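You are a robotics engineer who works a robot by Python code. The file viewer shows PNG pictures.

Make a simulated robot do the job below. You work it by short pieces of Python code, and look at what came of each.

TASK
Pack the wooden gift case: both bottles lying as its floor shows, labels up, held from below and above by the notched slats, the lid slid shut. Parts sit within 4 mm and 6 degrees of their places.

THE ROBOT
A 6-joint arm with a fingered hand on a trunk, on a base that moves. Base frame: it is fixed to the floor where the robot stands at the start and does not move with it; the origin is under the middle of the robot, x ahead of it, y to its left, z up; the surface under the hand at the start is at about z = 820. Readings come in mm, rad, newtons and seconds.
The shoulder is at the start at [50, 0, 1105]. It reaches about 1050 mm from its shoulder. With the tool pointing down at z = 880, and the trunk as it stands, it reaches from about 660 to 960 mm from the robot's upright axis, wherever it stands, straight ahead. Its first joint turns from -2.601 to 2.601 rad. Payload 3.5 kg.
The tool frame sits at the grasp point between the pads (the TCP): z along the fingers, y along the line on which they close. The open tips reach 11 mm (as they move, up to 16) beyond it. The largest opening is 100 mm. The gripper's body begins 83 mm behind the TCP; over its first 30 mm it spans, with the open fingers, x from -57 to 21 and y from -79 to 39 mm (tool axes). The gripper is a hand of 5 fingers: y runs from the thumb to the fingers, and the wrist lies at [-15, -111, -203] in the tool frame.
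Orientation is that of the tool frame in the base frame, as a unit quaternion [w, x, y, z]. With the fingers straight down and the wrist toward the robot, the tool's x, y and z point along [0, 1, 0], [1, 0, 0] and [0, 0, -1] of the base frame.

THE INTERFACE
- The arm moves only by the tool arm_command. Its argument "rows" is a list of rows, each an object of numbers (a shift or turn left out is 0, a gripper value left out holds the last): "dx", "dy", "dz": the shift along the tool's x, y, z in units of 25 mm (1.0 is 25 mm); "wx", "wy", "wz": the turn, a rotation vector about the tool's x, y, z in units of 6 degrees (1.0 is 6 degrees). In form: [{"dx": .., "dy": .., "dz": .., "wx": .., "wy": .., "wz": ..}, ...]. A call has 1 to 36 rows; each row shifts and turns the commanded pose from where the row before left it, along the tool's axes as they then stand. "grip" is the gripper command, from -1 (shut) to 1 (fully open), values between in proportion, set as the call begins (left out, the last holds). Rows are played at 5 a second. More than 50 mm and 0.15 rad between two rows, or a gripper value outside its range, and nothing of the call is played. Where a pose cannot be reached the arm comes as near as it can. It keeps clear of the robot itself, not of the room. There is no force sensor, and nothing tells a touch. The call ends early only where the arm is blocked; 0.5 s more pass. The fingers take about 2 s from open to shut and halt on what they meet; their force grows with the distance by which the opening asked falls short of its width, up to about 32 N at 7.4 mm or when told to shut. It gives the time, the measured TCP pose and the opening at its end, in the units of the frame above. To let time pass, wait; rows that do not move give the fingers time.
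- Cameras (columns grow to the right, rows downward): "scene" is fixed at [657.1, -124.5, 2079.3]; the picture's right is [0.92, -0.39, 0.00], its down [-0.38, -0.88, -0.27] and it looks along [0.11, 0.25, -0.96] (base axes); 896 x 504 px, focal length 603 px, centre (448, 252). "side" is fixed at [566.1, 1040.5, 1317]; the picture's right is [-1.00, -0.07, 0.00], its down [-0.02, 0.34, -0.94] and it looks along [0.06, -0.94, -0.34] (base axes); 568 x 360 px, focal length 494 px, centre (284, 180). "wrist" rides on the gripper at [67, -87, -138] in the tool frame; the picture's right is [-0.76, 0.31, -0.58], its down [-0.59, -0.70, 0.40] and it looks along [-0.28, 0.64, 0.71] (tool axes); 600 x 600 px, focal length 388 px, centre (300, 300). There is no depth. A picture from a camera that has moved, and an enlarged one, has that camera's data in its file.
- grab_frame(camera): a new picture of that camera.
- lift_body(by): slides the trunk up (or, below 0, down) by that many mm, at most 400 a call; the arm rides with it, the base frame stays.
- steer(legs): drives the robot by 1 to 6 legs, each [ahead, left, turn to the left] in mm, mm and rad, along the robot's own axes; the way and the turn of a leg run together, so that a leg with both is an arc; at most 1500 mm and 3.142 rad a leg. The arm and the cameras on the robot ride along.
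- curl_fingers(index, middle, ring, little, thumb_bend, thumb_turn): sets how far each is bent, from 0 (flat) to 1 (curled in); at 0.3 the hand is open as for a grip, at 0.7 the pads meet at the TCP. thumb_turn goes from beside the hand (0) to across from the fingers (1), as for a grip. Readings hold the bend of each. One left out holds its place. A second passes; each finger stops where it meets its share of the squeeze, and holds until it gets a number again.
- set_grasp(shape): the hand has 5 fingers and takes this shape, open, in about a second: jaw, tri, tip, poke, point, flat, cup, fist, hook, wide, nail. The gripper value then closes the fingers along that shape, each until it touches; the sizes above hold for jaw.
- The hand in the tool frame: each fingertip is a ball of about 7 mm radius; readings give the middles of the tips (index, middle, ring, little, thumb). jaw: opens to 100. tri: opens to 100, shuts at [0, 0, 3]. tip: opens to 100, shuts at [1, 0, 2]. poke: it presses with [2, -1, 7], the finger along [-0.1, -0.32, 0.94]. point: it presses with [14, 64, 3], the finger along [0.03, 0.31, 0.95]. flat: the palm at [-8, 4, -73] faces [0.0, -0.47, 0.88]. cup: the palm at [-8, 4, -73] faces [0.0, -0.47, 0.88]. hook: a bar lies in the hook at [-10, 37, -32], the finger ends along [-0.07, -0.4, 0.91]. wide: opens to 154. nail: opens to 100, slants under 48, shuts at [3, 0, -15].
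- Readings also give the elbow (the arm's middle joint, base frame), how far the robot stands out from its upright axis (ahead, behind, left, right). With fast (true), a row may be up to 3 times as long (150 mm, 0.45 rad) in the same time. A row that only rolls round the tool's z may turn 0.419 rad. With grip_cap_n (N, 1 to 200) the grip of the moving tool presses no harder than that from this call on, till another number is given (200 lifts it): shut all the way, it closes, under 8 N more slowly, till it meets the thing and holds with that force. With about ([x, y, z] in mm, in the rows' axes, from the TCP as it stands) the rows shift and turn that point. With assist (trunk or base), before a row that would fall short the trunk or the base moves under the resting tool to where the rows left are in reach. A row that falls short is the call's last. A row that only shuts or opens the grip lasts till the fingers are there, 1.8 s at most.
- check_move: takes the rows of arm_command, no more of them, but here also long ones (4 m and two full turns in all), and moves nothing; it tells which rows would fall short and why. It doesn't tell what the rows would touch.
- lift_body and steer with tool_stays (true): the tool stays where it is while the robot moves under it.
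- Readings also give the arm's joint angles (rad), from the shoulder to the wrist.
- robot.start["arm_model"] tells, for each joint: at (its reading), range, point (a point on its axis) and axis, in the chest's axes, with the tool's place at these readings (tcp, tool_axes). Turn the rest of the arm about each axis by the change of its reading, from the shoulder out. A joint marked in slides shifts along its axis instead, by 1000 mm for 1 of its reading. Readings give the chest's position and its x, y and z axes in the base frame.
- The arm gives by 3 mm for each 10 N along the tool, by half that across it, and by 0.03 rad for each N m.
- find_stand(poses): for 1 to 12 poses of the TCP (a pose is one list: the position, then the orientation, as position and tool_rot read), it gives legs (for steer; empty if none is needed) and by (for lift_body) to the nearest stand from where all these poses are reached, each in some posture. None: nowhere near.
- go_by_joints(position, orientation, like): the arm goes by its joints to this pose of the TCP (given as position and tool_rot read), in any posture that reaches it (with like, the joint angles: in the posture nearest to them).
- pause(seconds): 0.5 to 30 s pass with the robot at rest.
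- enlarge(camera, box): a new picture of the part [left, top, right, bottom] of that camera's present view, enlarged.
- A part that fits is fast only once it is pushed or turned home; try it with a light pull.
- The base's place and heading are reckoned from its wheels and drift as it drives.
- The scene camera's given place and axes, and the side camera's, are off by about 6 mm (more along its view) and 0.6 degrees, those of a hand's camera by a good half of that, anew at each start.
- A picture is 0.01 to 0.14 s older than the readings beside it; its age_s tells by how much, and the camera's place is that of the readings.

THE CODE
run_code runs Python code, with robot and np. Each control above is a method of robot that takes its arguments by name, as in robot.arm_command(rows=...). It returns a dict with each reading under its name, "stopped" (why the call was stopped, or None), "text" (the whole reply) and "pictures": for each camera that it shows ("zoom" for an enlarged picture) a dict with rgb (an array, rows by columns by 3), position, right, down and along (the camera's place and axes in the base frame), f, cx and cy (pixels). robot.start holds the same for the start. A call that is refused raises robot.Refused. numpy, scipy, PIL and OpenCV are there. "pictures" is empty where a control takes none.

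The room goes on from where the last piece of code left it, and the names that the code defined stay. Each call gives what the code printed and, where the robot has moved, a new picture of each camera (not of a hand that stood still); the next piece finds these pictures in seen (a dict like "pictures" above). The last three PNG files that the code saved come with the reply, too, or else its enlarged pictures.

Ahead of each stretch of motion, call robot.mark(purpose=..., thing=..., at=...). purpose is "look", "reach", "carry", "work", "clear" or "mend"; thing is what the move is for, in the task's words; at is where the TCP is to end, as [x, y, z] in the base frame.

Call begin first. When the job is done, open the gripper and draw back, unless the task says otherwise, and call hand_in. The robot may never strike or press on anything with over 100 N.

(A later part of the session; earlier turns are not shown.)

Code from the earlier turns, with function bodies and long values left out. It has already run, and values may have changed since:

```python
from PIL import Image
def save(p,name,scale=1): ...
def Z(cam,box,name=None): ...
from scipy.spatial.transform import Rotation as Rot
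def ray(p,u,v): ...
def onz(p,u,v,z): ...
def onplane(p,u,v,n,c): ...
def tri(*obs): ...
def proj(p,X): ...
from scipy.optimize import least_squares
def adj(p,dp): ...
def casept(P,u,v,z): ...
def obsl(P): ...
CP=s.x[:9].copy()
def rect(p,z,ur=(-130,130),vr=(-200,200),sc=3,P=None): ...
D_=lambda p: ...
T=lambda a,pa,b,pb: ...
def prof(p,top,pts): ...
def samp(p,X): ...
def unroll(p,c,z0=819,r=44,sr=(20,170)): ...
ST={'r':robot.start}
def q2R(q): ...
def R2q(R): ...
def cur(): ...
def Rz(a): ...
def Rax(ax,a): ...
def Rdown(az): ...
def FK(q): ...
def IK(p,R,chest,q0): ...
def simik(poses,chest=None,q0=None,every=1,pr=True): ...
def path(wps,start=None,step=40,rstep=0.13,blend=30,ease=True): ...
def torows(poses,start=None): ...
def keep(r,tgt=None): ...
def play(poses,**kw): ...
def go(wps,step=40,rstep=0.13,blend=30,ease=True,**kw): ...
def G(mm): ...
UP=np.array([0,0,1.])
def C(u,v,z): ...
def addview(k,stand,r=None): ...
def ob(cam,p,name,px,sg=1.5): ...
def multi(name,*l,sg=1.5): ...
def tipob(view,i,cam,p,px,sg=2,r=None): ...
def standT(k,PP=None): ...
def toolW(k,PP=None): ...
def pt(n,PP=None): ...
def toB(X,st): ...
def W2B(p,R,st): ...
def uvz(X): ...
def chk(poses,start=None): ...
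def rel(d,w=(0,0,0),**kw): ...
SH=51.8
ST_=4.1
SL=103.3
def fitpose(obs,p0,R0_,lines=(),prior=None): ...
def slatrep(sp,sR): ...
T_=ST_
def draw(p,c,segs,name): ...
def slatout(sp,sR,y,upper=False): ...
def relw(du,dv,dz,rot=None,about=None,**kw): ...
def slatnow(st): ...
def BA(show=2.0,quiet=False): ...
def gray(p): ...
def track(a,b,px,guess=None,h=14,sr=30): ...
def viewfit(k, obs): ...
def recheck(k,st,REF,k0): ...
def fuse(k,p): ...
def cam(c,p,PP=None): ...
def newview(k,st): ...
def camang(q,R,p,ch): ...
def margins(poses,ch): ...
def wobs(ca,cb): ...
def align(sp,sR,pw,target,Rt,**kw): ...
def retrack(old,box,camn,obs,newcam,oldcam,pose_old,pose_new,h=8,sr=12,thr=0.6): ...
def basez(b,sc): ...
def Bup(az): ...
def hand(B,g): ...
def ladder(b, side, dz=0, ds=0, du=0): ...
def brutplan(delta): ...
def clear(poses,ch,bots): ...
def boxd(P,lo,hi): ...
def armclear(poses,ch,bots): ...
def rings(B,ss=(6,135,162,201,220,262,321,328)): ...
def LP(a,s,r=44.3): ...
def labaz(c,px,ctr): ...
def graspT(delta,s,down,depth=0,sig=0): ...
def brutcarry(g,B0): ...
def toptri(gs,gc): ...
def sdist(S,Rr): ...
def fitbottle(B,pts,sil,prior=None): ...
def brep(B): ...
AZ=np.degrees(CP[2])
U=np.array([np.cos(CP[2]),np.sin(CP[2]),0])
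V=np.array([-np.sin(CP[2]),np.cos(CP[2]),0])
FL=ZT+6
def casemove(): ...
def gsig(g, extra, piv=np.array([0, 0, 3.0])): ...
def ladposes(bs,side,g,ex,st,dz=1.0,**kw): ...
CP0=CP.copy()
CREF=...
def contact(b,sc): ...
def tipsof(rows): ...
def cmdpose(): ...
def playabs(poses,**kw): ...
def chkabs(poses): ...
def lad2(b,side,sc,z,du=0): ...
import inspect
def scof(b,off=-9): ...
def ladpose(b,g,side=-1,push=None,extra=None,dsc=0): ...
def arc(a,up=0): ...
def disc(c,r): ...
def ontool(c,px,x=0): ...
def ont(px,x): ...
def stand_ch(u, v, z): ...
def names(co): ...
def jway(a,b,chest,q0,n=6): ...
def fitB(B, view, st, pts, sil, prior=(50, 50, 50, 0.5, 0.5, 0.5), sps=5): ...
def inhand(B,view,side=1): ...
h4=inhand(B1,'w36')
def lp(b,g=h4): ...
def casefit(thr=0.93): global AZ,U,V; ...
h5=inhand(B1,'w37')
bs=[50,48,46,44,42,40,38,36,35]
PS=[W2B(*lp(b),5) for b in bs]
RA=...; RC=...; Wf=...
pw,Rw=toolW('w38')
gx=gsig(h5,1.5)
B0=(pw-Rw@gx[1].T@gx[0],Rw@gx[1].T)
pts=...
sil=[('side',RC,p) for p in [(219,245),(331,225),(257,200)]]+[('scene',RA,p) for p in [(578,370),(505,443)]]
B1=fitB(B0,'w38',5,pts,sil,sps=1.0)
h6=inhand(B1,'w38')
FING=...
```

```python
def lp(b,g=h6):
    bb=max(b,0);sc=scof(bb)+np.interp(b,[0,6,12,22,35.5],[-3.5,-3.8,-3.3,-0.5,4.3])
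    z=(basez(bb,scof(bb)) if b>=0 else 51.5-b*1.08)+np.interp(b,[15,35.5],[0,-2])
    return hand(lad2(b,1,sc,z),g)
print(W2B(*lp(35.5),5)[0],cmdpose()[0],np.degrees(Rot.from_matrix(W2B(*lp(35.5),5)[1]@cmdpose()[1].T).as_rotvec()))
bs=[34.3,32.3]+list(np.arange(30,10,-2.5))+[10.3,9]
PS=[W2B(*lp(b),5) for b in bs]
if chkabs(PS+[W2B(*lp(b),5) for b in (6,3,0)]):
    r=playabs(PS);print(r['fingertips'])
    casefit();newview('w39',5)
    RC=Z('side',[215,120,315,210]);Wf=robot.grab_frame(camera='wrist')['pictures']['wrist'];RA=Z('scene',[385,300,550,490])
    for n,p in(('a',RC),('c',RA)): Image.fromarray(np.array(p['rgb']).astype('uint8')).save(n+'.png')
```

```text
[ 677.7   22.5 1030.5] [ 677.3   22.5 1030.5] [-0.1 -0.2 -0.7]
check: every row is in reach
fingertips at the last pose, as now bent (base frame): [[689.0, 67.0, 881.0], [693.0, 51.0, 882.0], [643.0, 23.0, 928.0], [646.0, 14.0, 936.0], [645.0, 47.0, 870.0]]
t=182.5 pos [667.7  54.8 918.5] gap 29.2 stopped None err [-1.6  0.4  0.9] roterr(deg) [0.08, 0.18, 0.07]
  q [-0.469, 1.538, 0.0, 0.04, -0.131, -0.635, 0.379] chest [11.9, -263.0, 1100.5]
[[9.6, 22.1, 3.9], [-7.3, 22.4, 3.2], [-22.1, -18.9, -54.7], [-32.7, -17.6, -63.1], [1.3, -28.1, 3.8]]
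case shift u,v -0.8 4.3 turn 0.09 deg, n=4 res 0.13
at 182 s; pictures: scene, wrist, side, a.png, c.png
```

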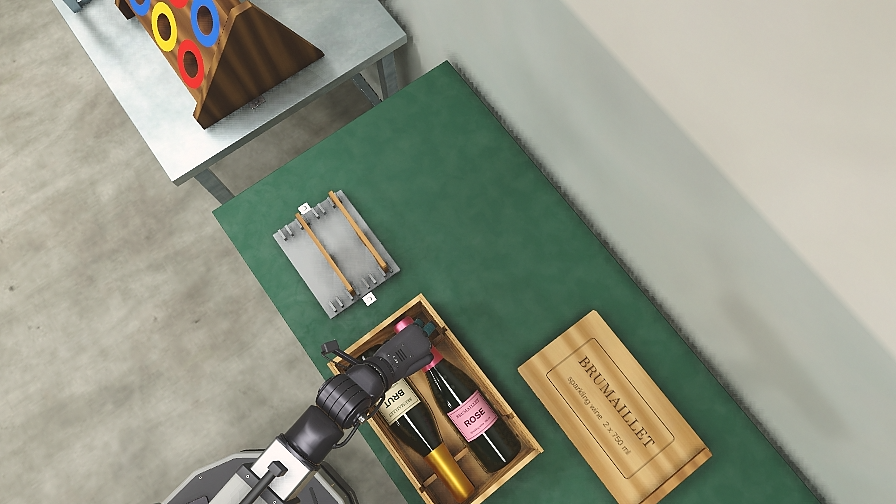

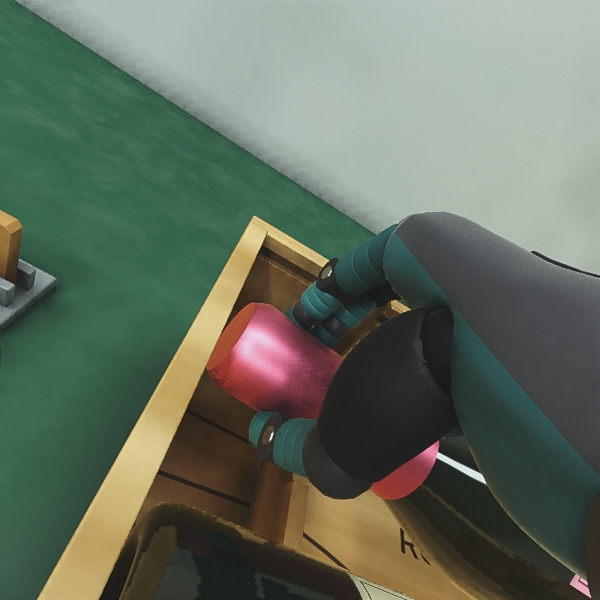

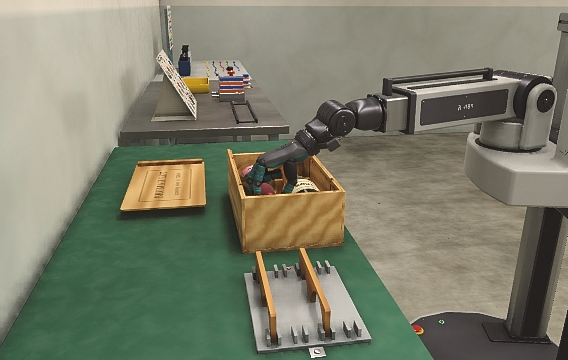

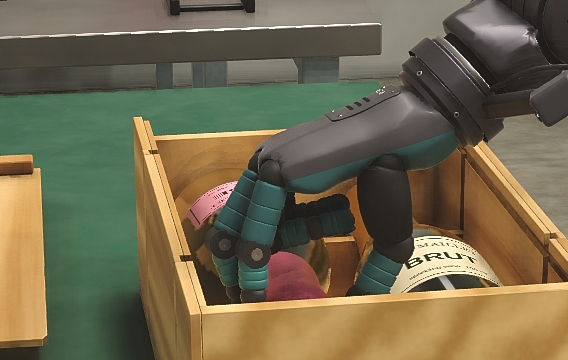

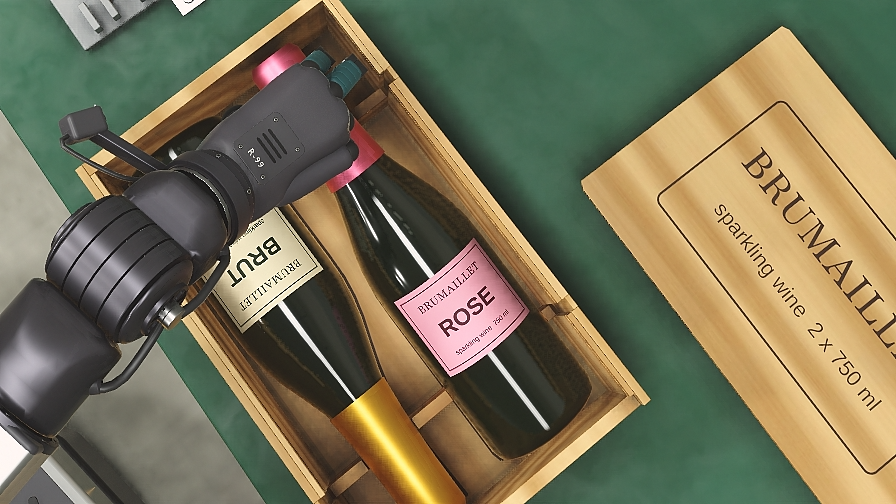

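```python
pw,Rw=toolW('w39');B0=(pw-Rw@h6[1].T@h6[0],Rw@h6[1].T);brep(B0)
RL=Z('scene',[440,385,530,475]);RK=Z('scene',[385,300,455,360])
pts=[('w39',Wf,(228,334),(0,0,328)),('scene',RA,(394,302),LP(-55,138.2)),('scene',RA,(474,237),LP(55,138.2)),('scene',RA,(449,376),LP(-55,73.5)),('scene',RA,(530,311),LP(55,73.5))]
for n,p,px,X in pts: print(px,proj(cam(n,p),B0[0]+B0[1]@np.array(X)))
sil=[('scene',RA,p) for p in [(591,385),(510,459),(560,436),(252,72),(290,42),(327,187),(383,150)]]+[('side',RC,(290,251)),('side',RC,(330,275))]
B1=fitB(B0,'w39',5,pts,sil,sps=0.7);brep(B1);h7=inhand(B1,'w39');print('plan sc',scof(9))
draw(RL,cam('scene',RL),rings(B1,(0,6,135)),'a.png');draw(RK,cam('scene',RK),rings(B1)+[np.array([C(a,b_,946.9) for a,b_ in [(99.5,0),(99.5,172),(-99.5,172)]])],'b.png')
```

```text
base [  47.6 -159.5  871. ] top [ 47.2 164.3 923.2] label dir(u,v,z) [0.003, -0.159, 0.987]
(228, 334) [232.1 338.3]
(394, 302) [394.7 305.1]
(474, 237) [475.2 240. ]
(449, 376) [450.6 379.7]
(530, 311) [530.8 313.6]
res mm [  0.3   0.4  -0.2   0.3  -0.1   0.2   0.4   0.2  -0.6  -0.6   0.    0.2   3.2   0.8   0.8   0.8  -0.1 -19.8   0.6] stand corr [-0.  -0.2]
base [  48.8 -156.6  865.8] top [ 47.3 166.2 923.9] label dir(u,v,z) [-0.0, -0.177, 0.984]
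grip [  0.7   1.6 293. ] delta 14.5 sigma -0.9 beta 10.2 sc 5.7 z 38.5 rest [42.7 20.   8.1  0.9] tcp [ 49.  131.6 918.4]
plan sc 5.385241638078037
at 182 s; pictures: a.png, b.png
```

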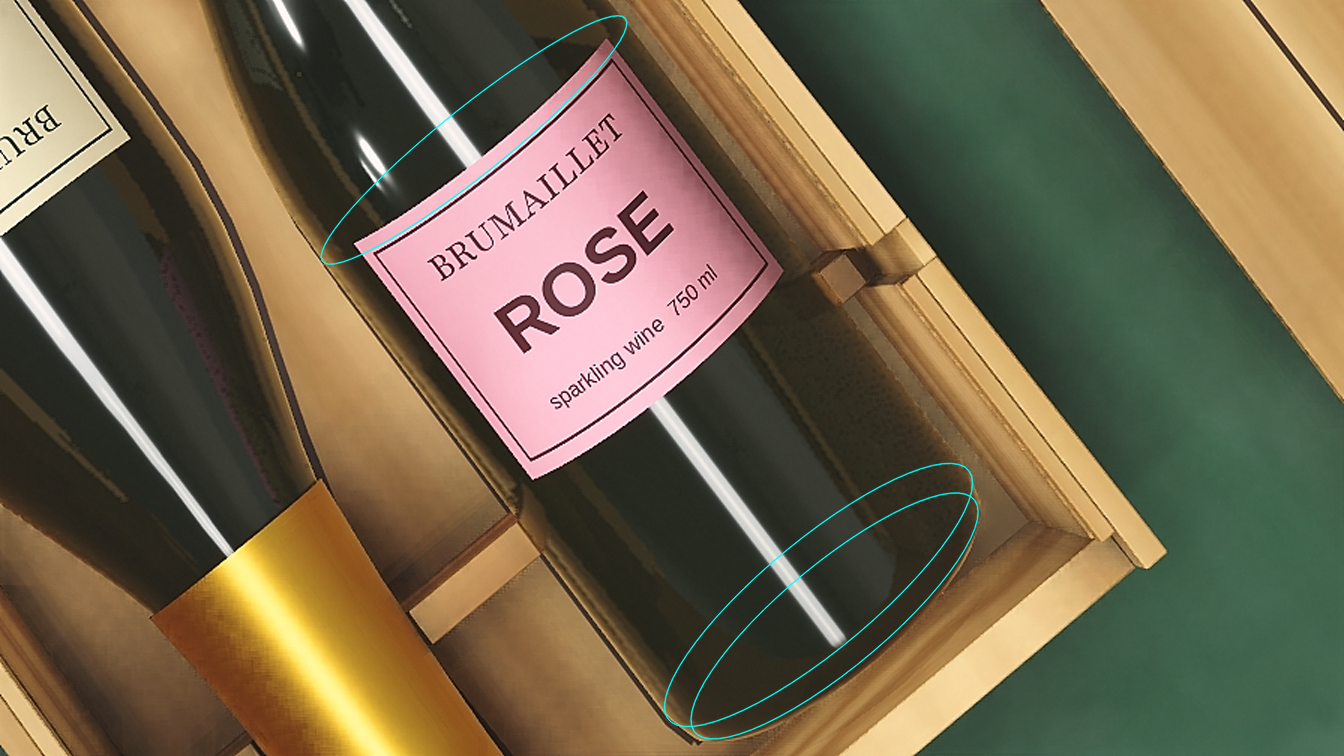

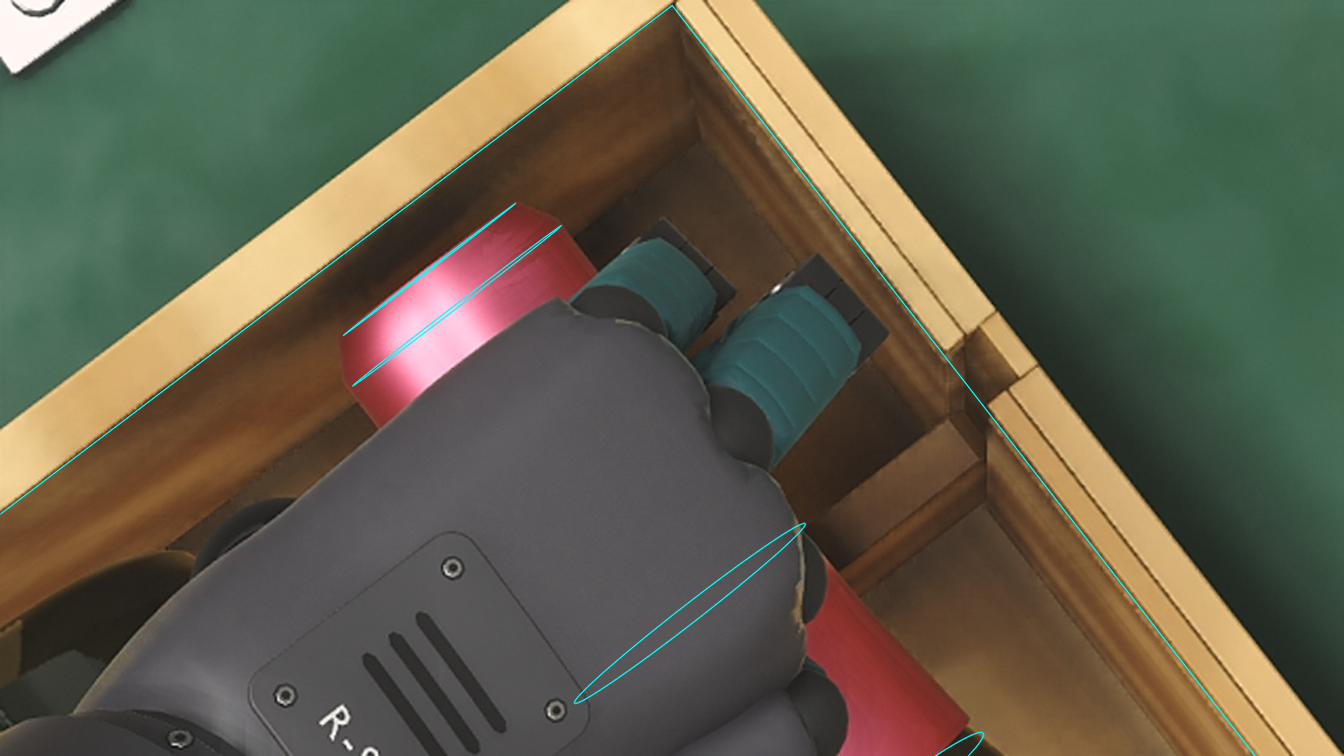

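```python
bs=[8,6.3,4.5,2.8,1.4,0.4,0]
PS=[W2B(lp(b)[0]+U*np.interp(b,[3,9],[0.8,0]),lp(b)[1],5) for b in bs]
if chkabs(PS):
    r=playabs(PS);print(r['fingertips'])
    casefit();newview('w40',5)
    RC=Z('side',[215,120,315,210]);Wf=robot.grab_frame(camera='wrist')['pictures']['wrist'];RL=Z('scene',[420,370,530,480]);RK=Z('scene',[385,300,455,360])
    for n,p in(('a',RC),('b',RK),('c',RL)): Image.fromarray(np.array(p['rgb']).astype('uint8')).save(n+'.png')
```

```text
check: every row is in reach
fingertips at the last pose, as now bent (base frame): [[690.0, 68.0, 881.0], [694.0, 51.0, 882.0], [644.0, 23.0, 927.0], [647.0, 13.0, 935.0], [646.0, 48.0, 869.0]]
t=184.1 pos [669.   54.5 879.8] gap 27.0 stopped None err [-1.6  1.4  0.4] roterr(deg) [-0.08, 0.04, 0.08]
  q [-0.517, 1.471, 0.0, 0.049, -0.367, -0.621, 0.485] chest [11.8, -262.6, 1100.5]
[[9.6, 22.1, 3.9], [-7.3, 22.4, 3.2], [-22.1, -18.9, -54.7], [-32.7, -17.6, -63.1], [1.3, -28.1, 3.8]]
case shift u,v -0.8 4.2 turn 0.08 deg, n=4 res 0.13
at 184 s; pictures: scene, wrist, side, a.png, b.png, c.png
```

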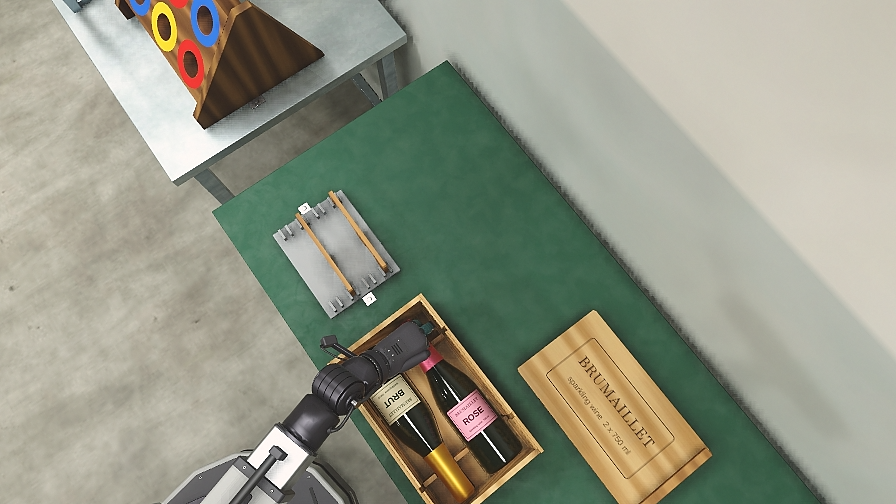

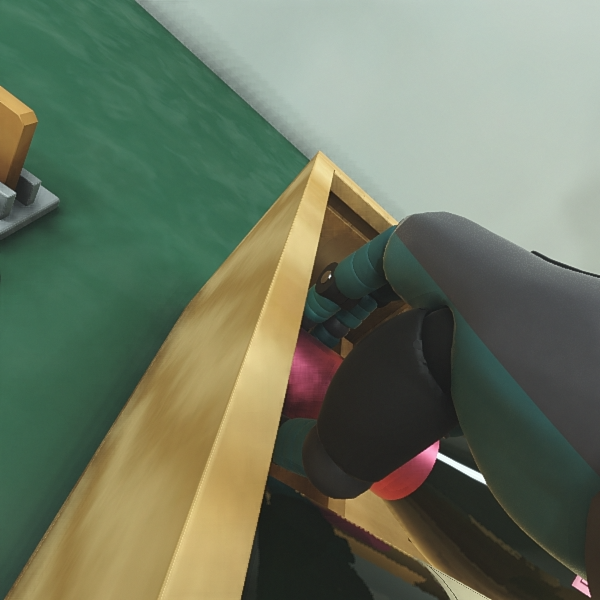

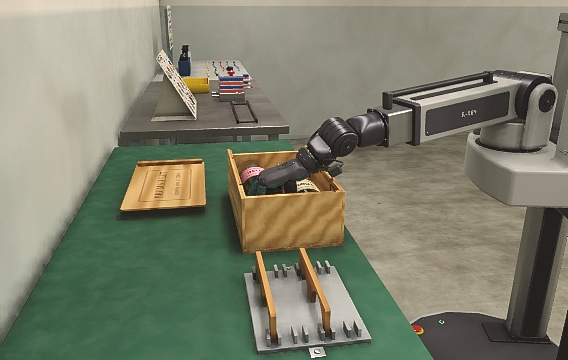

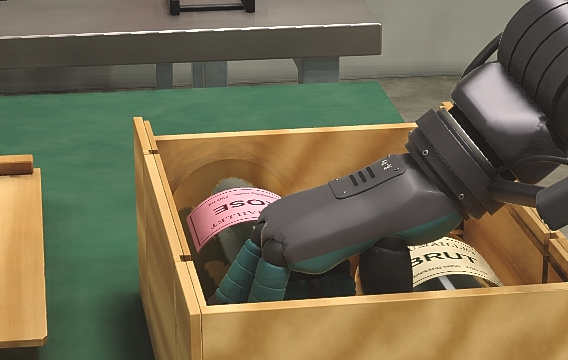

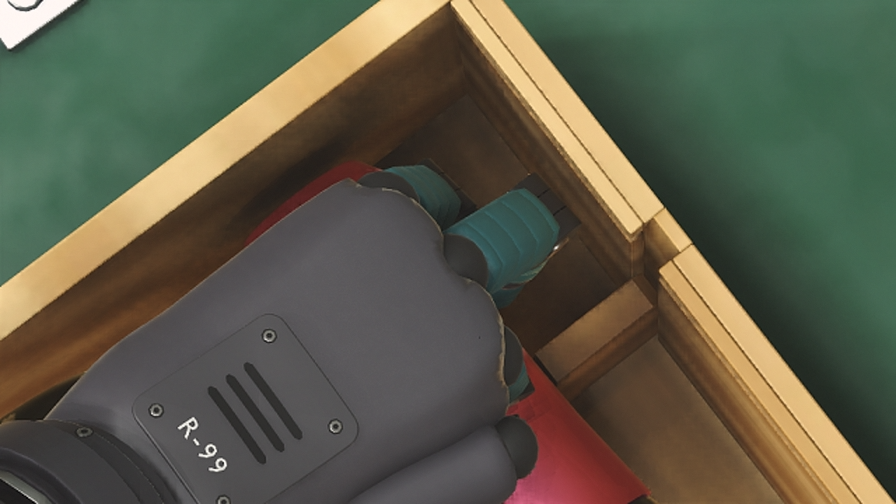

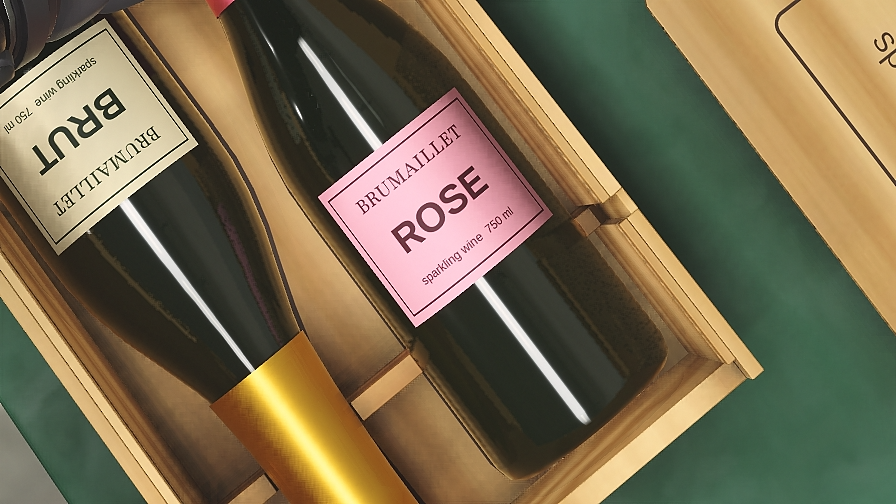

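```python
def labfit(pic,px,side,z=879.0):
    # px: corners (-55,138.2),(55,138.2),(-55,73.5),(55,73.5); axis level at height z
    c=cam('scene',pic);Xs=[LP(-55,138.2),LP(55,138.2),LP(-55,73.5),LP(55,73.5)]
    def mk(x):
        B=lad2(0,side,x[0],z-FL,x[1]);return B[0],B[1]@Rax([0,0,1],x[2])
    def f(x):
        B=mk(x);return np.concatenate([proj(c,B[0]+B[1]@np.array(X))-p for X,p in zip(Xs,px)])
    s=least_squares(f,[0,0,0.]);print('s_c %.1f du %.1f roll %.1f'%tuple(s.x),'res px',s.fun);return mk(s.x)
BRo=labfit(RL,[(318,197),(455,87),(417,327),(552,214)],1)
pw,Rw=toolW('w40');B0=(pw-Rw@h7[1].T@h7[0],Rw@h7[1].T);brep(B0)
c=cam('scene',RL);draw(RL,c,rings(BRo,(0,6,220)),'a.png');draw(RK,cam('scene',RK),rings(BRo,(220,321,328)),'b.png')
print([uvz(onz(c,*p,FL)) for p in [(690,357),(666,360)]])
```

```text
s_c 0.8 du -3.1 roll 6.3 res px [ 0.6 -0.3 -0.2  0.4 -0.7 -0.1  0.4  0. ]
base [  49.2 -162.   873.3] top [ 47.7 166.  879.3] label dir(u,v,z) [-0.001, -0.018, 1.0]
[array([  99.3, -174.2,  827.3]), array([  90.3, -168.8,  827.3])]
at 184 s; pictures: a.png, b.png
```

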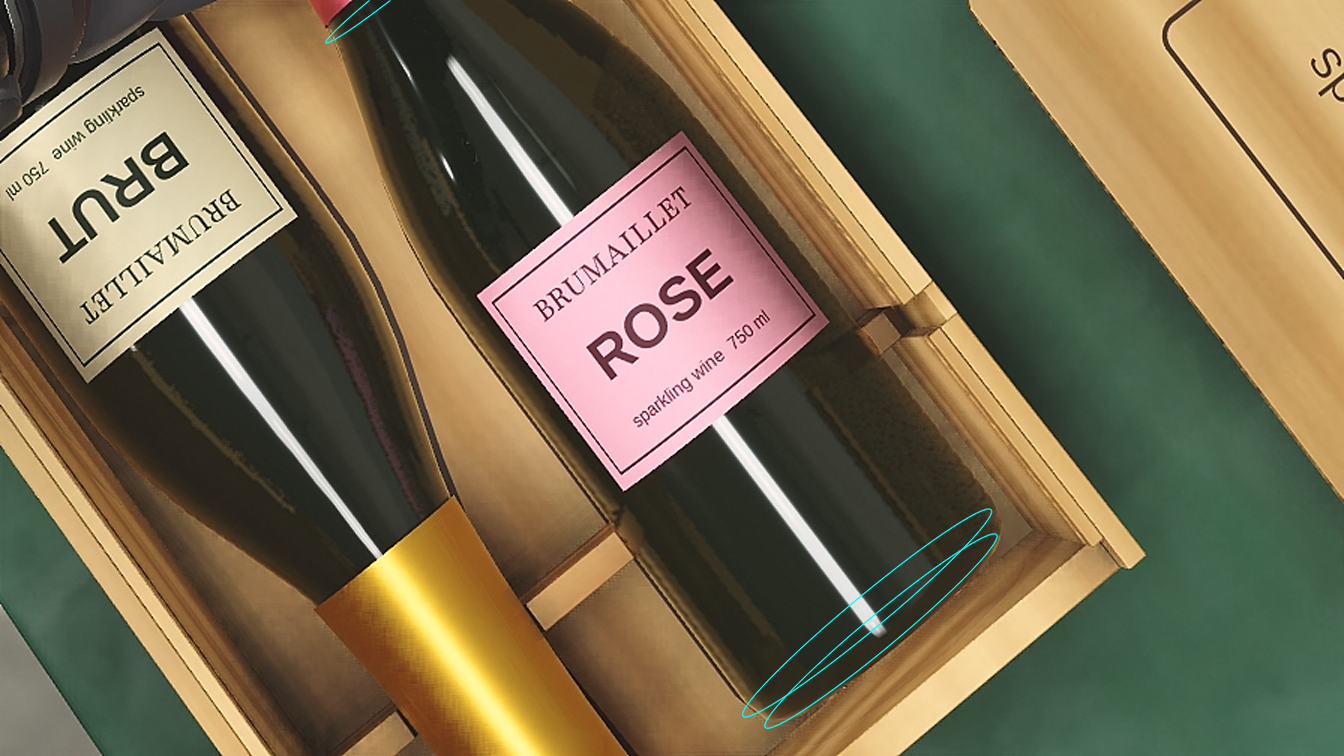

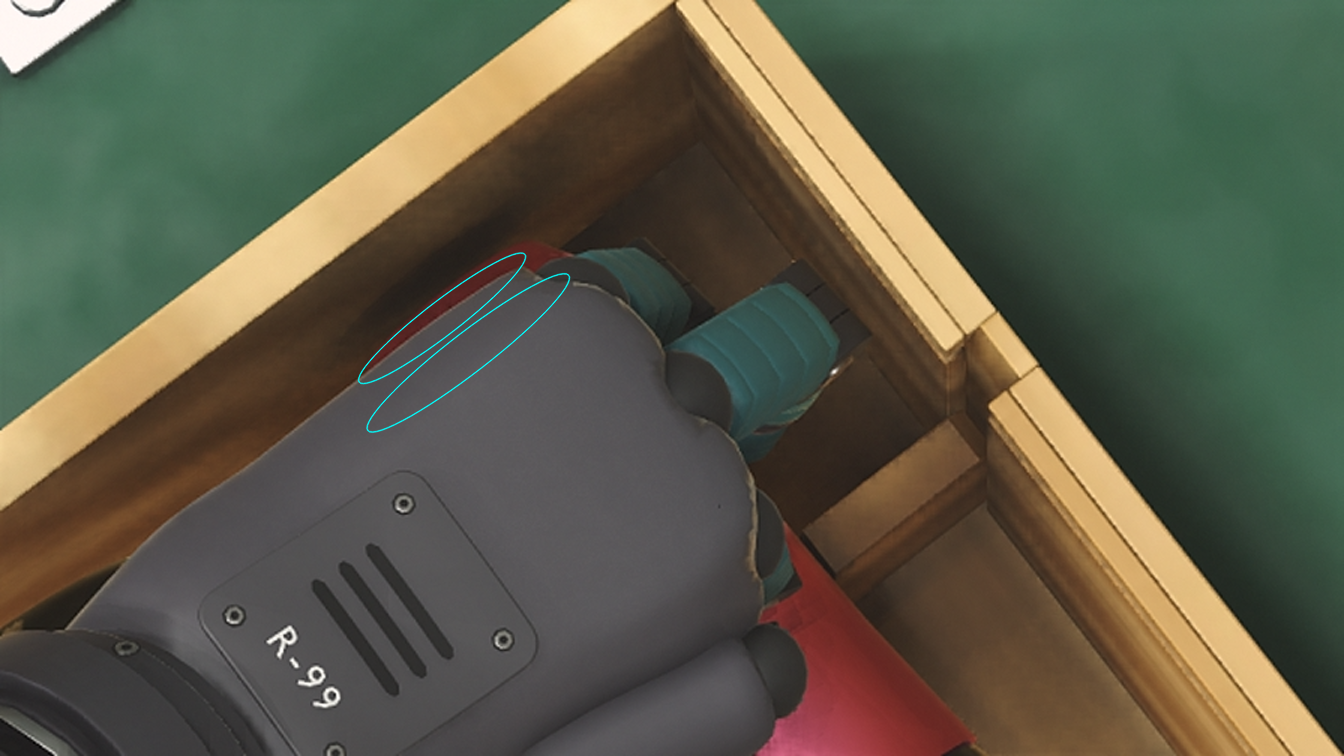

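```python
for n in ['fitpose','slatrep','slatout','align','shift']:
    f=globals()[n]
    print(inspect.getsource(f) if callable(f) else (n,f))
print(SH,SL,ST_,T_)
K1=Z('scene',[268,183,408,323]);K2=Z('side',[238,243,378,360])
```

```text
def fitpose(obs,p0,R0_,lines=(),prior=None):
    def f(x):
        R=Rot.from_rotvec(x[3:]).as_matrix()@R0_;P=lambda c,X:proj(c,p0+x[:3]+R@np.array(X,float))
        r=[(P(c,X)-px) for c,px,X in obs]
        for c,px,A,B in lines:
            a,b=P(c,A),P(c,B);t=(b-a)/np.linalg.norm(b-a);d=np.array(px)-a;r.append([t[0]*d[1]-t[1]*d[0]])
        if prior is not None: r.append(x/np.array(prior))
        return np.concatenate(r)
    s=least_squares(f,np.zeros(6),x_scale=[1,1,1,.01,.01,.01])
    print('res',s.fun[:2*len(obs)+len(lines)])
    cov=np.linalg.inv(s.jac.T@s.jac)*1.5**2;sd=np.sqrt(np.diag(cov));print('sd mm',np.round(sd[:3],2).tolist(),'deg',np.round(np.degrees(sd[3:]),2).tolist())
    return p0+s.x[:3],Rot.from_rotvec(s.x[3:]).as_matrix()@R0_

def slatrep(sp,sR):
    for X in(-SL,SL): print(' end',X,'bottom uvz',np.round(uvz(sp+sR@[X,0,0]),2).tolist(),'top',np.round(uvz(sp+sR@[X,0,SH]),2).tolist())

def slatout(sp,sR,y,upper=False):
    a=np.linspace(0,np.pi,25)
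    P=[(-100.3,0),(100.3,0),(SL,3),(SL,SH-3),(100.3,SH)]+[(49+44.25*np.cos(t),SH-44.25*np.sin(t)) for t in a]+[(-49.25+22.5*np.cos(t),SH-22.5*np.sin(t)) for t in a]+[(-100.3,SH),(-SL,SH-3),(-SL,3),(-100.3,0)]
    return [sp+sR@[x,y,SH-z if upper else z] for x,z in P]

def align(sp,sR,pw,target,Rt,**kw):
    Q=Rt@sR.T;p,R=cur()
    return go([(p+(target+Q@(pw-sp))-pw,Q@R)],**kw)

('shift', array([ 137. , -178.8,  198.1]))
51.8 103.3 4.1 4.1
at 184 s; pictures: 662_zoom.png, 663_zoom.png
```

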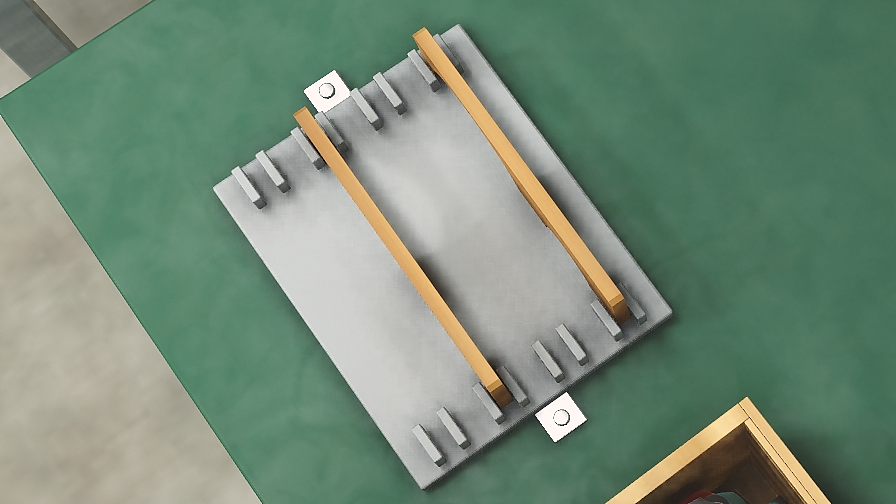

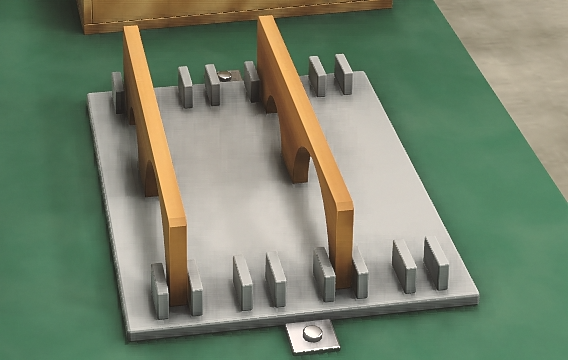

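```python
k1=cam('scene',K1);k2=cam('side',K2)
SLATS={}
for nm,a,b,c_,d in [('A',(300,110),(488,382),(344,202),(266,16)),('B',(419,31),(616,299),(176,219),(131,26))]:
    X1,r1_=tri((k1,*a),(k2,*c_));X2,r2_=tri((k1,*b),(k2,*d));dv=X1-X2
    print(nm,X1,X2,r1_,r2_,np.linalg.norm(dv),np.degrees(np.arctan2(dv[1],dv[0])))
    az=np.degrees(np.arctan2(dv[1],dv[0]));m=(X1+X2)/2;SLATS[nm]=(m-UP*SH,Rz(az))
def slatgrip(tilt,X=-16,depth=14):
    R=np.array([[1,0,0],[0,-1,0],[0,0,-1.]]).T;Q=R@Rax([0,1,0],tilt)
    if tilt and Q[0,2]*tilt>0: Q=R@Rax([0,1,0],-tilt)   # tilt>0: the hand leans toward the large notch
    return np.array([X,0,SH-depth])-Q@[0,0,3.],Q
def seat(v,up=0): return C(0,v,879.1+up),Rz(AZ if v<0 else AZ+180)
ch5=np.array(ST['r']['chest position'])
for v,nm in((-100,'A'),(100,'B')):
  for tilt in (0,12):
    g=slatgrip(tilt);ps=[hand(SLATS[nm],g),hand((SLATS[nm][0]+UP*140,SLATS[nm][1]),g),hand(seat(v,85),g),hand(seat(v),g)]
    print(v,tilt,margins(ps,ch5).round(0).tolist())
```

```text
A [542.  391.  880.7] [586.  195.4 880.5] [0.1, 0.1] [0.9, 0.9] 200.4189573312341 102.6715448095733
B [623.5 410.1 880.1] [669.2 212.1 879.2] [0.3, 0.3] [0.3, 0.3] 203.2635700043876 102.98517433960474
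-100 0 [[642.0, 60.0, 133.0, -2.0], [651.0, 71.0, 123.0, 10.0], [595.0, 100.0, 129.0, 10.0], [585.0, 94.0, 137.0, 2.0]]
-100 12 [[670.0, 68.0, 128.0, -3.0], [678.0, 78.0, 117.0, 9.0], [637.0, 109.0, 118.0, 10.0], [628.0, 103.0, 126.0, 2.0]]
100 0 [[709.0, 58.0, 130.0, -2.0], [717.0, 68.0, 121.0, 9.0], [655.0, 97.0, 32.0, 9.0], [647.0, 91.0, 39.0, 2.0]]
100 12 [[734.0, 66.0, 126.0, -2.0], [742.0, 75.0, 116.0, 9.0], [612.0, 88.0, 42.0, 10.0], [603.0, 81.0, 50.0, 2.0]]
at 184 s; pictures: none, as the robot has not moved
```

```python
cp=cmdpose();Rs,ts=standT(5);Ub=Rs.T@U;Vb=Rs.T@V
rel0=(cp[0]-Ub*2.8+Vb*1.2+UP*0.8,cp[1]);dirn=-cp[1][:,2]
gA=slatgrip(17);pk=W2B(*hand(SLATS['A'],gA),5)
w1=(rel0[0]+dirn*45,cp[1]);w2=(rel0[0]+dirn*60+UP*50+Vb*5,cp[1]);w3=(pk[0]+UP*105-Vb*110,pk[1]);w4=(pk[0]+UP*55,pk[1])
P1=[(cp[0]*.5+rel0[0]*.5,cp[1]),rel0,rel0]+path([w1,w2],start=rel0,step=22,blend=12,ease=True)
P2=path([w3,w4,(pk[0]+UP*32,pk[1])],start=w2,step=42)
print(len(P1),len(P2),margins(P1+P2,ch5).min(0).round(0));print(armclear([(Rs@p+ts,R) for p,R in P2[::2]],ch5,[])[:,:4].round(0))
if chkabs(P1+P2):
    robot.mark(purpose='clear',thing='Rose bottle',at=[float(x) for x in w2[0]])
    P1=[(cp[0]*.5+rel0[0]*.5,cp[1]),rel0,rel0]+path([w1,w2],start=rel0,step=22,blend=12,ease=True)
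    r=playabs(P1,grip=G(44))
    robot.mark(purpose='reach',thing='upper slat',at=[float(x) for x in pk[0]])
    r=playabs(P2,grip=G(26));print(r['fingertips'])
    casefit();newview('w41',5)
    K3=Z('wrist',[130,200,430,500]);K4=Z('scene',[335,290,545,504])
```

```text
10 9 [514.  36. 115.  -6.]
[[168. 280. 287.  24.]
 [175. 289. 264.  46.]
 [179. 283. 243. 110.]
 [180. 258. 214. 161.]
 [172. 234. 185. 166.]]
check: every row is in reach
fingertips at the last pose, as now bent (base frame): [[586.0, 294.0, 894.0], [591.0, 278.0, 900.0], [549.0, 272.0, 960.0], [553.0, 265.0, 971.0], [540.0, 275.0, 898.0]]
t=187.2 pos [649.7  55.5 986.9] gap 45.2 stopped None err [-2.1  1.4 -1.2] roterr(deg) [-0.09, 0.03, 0.09]
  q [-0.536, 1.679, 0.0, 0.033, -0.312, -0.824, 0.41] chest [11.7, -263.3, 1100.5]
t=189.5 pos [567.3 280.5 902.4] gap 24.9 stopped None err [ 0.6 -0.4  0.9] roterr(deg) [0.05, 0.06, 0.07]
  q [-0.962, 1.573, 0.0, 0.201, -0.644, -1.283, 0.74] chest [11.5, -262.6, 1100.5]
[[9.5, 20.1, 4.0], [-8.6, 20.3, 4.2], [-24.3, -17.5, -41.6], [-33.2, -15.9, -49.1], [0.6, -20.2, 3.5]]
case shift u,v -0.7 4.3 turn 0.09 deg, n=5 res 0.04
at 190 s; pictures: scene, wrist, side, 681_zoom.png, 683_zoom.png, 684_zoom.png
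```

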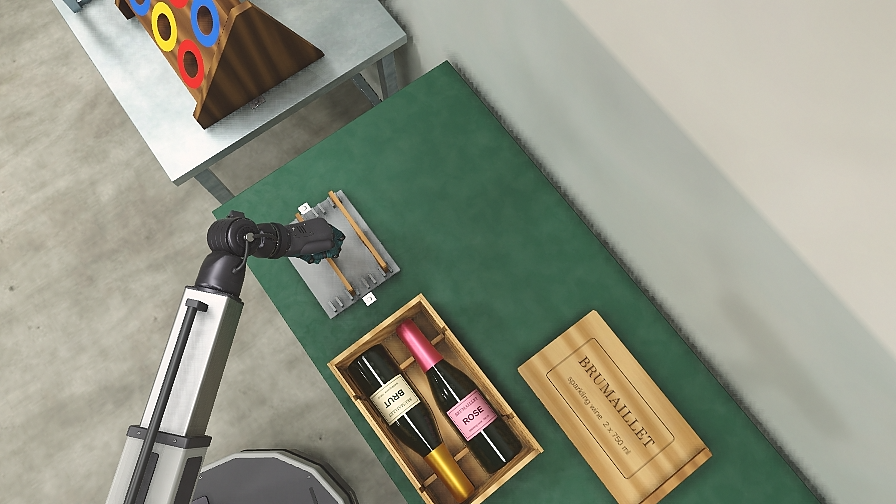

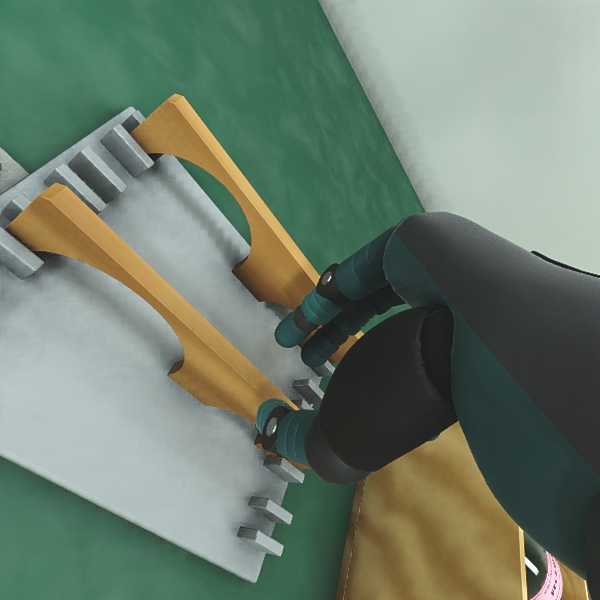

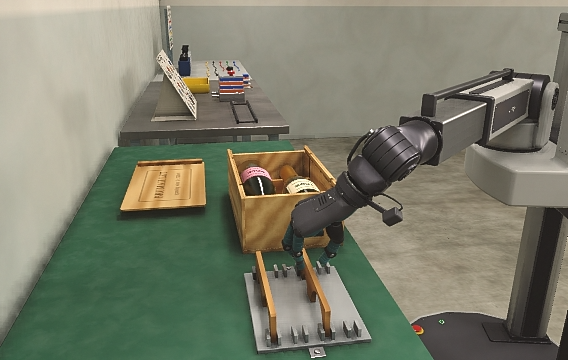

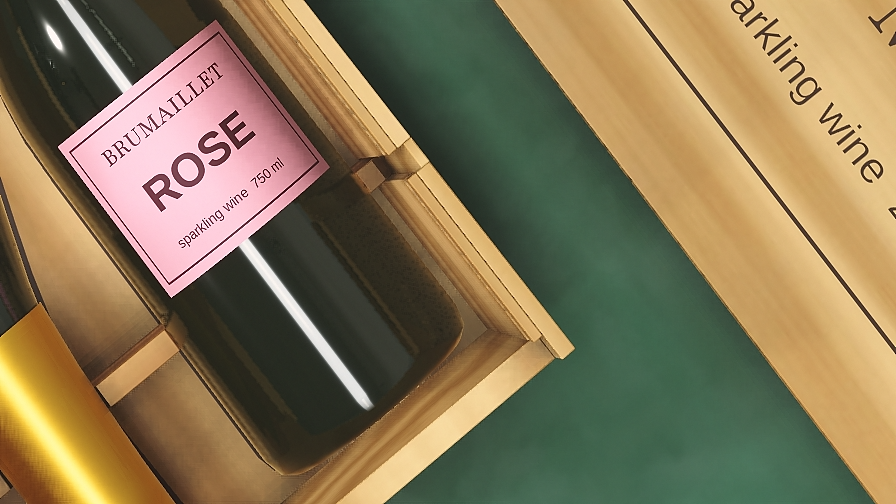

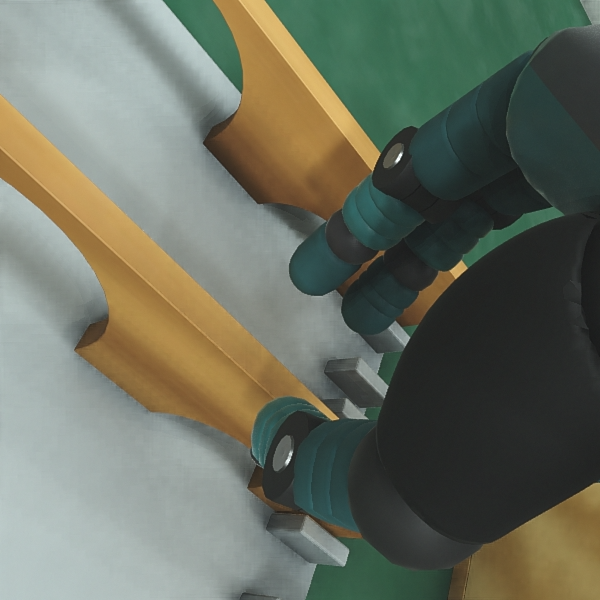

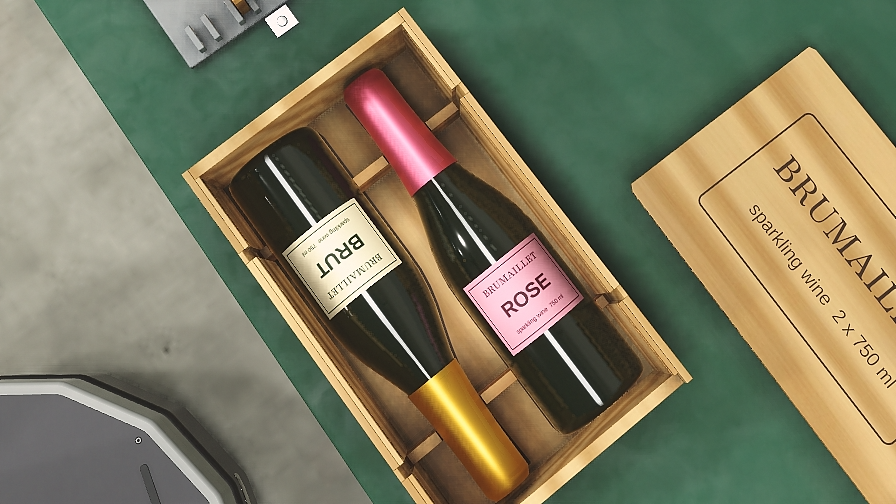

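```python
Wf=robot.grab_frame(camera='wrist')['pictures']['wrist'];cw=cam('w41',Wf);k3=cam('w41',K3)
sp,sR=SLATS['A'];y_=4.1   # slat +Y faces the robot
obs=[(k3,np.array([75,351.]),(4.75,y_,0)),(k3,np.array([152,411.]),(-26.75,y_,0)),(k3,np.array([248,488.]),(-71.75,y_,0)),(cw,np.array([56,183.]),(100.3,-y_,SH)),(cw,np.array([44,194.]),(103.3,y_,SH-3))]
for c,px,X in obs: print(px,proj(c,sp+sR@np.array(X)))
draw(Wf,cw,[slatout(*SLATS[n],y,True) for n in 'AB' for y in(-4.1,4.1)],'a.png');draw(K3,k3,[slatout(*SLATS[n],y,True) for n in 'AB' for y in(-4.1,4.1)],'b.png')
```

```text
[ 75. 351.] [ 71.6 341.3]
[152. 411.] [150.2 405.4]
[248. 488.] [245.6 483.4]
[ 56. 183.] [ 65.8 178.5]
[ 44. 194.] [ 38.1 186.8]
at 190 s; pictures: a.png, b.png
```

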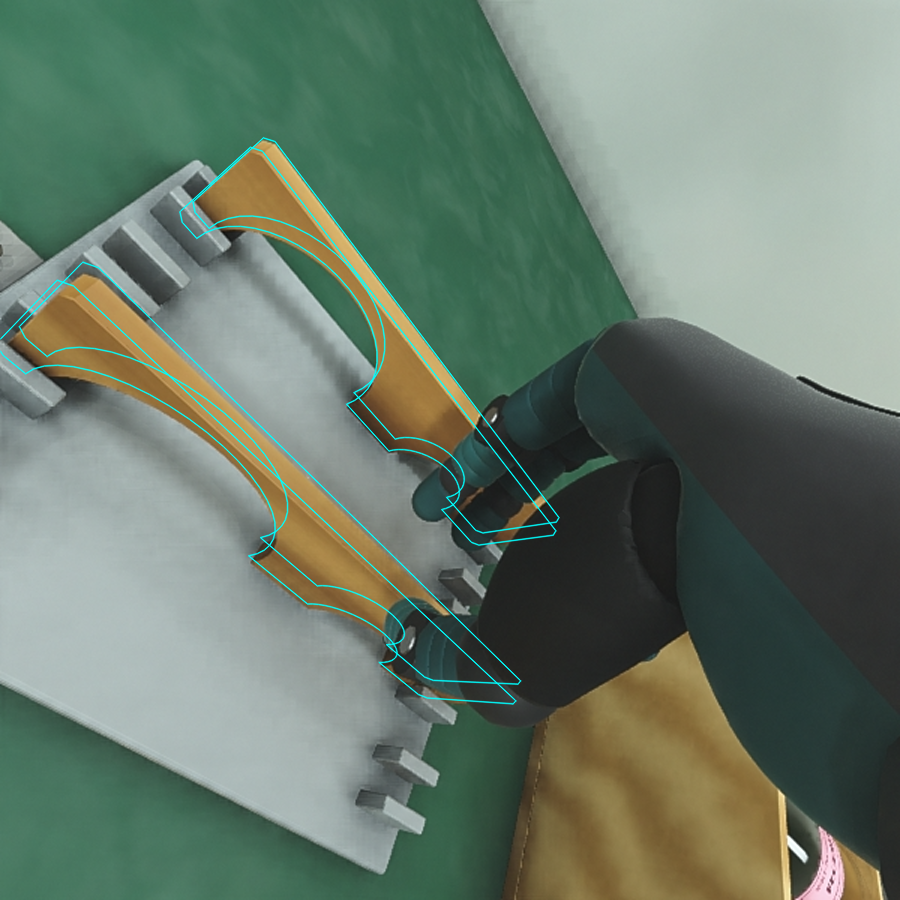

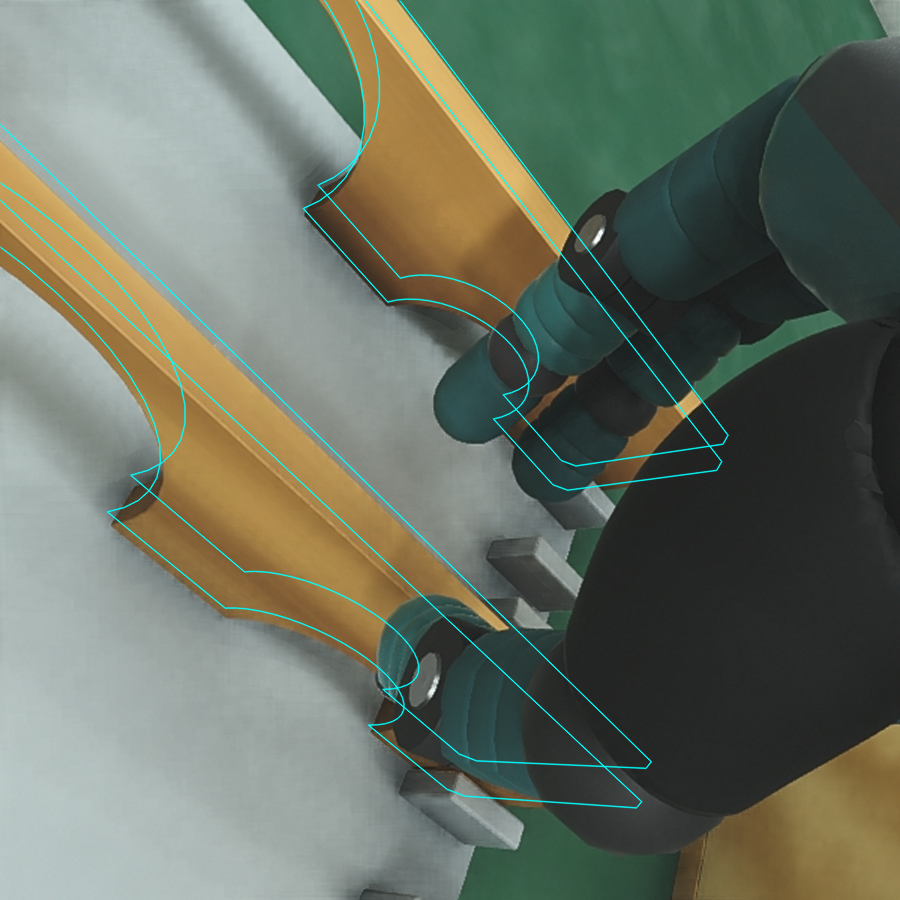

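```python
cp=cmdpose()
tg=(pk[0]-UP*1.3-Ub*0.7,pk[1])
PS=path([tg],start=cp,step=14)
if chkabs(PS):
    r=playabs(PS)
    r=keep(robot.arm_command(rows=[{}],grip=-1,grip_cap_n=10));print(r['fingertips'],r['bend'])
    K2=Z('side',[258,223,378,350]);K3=Z('wrist',[130,200,430,500])
```

```text
check: every row is in reach
fingertips at the last pose, as now bent (base frame): [[584.0, 293.0, 862.0], [588.0, 276.0, 867.0], [552.0, 267.0, 914.0], [555.0, 261.0, 925.0], [546.0, 276.0, 865.0]]
t=190.8 pos [566.4 281.6 867.8] gap 24.9 stopped None err [ 0.3  0.9 -0.4] roterr(deg) [-0.03, 0.1, -0.11]
  q [-0.963, 1.522, 0.0, 0.202, -0.656, -1.244, 0.771] chest [11.5, -262.6, 1100.5]
t=192.1 pos [566.4 281.6 868. ] gap 6.3 stopped None
  q [-0.963, 1.522, 0.0, 0.202, -0.656, -1.244, 0.771] chest [11.5, -262.6, 1100.4]
[[9.1, 8.0, 1.8], [-8.5, 9.0, 4.7], [-24.3, -17.5, -41.6], [-33.2, -15.9, -49.1], [0.2, -15.1, 2.0]] [0.69, 0.69, 0.94, 0.96, 0.66, 1.0]
at 192 s; pictures: scene, wrist, side, 699_zoom.png, 700_zoom.png
```

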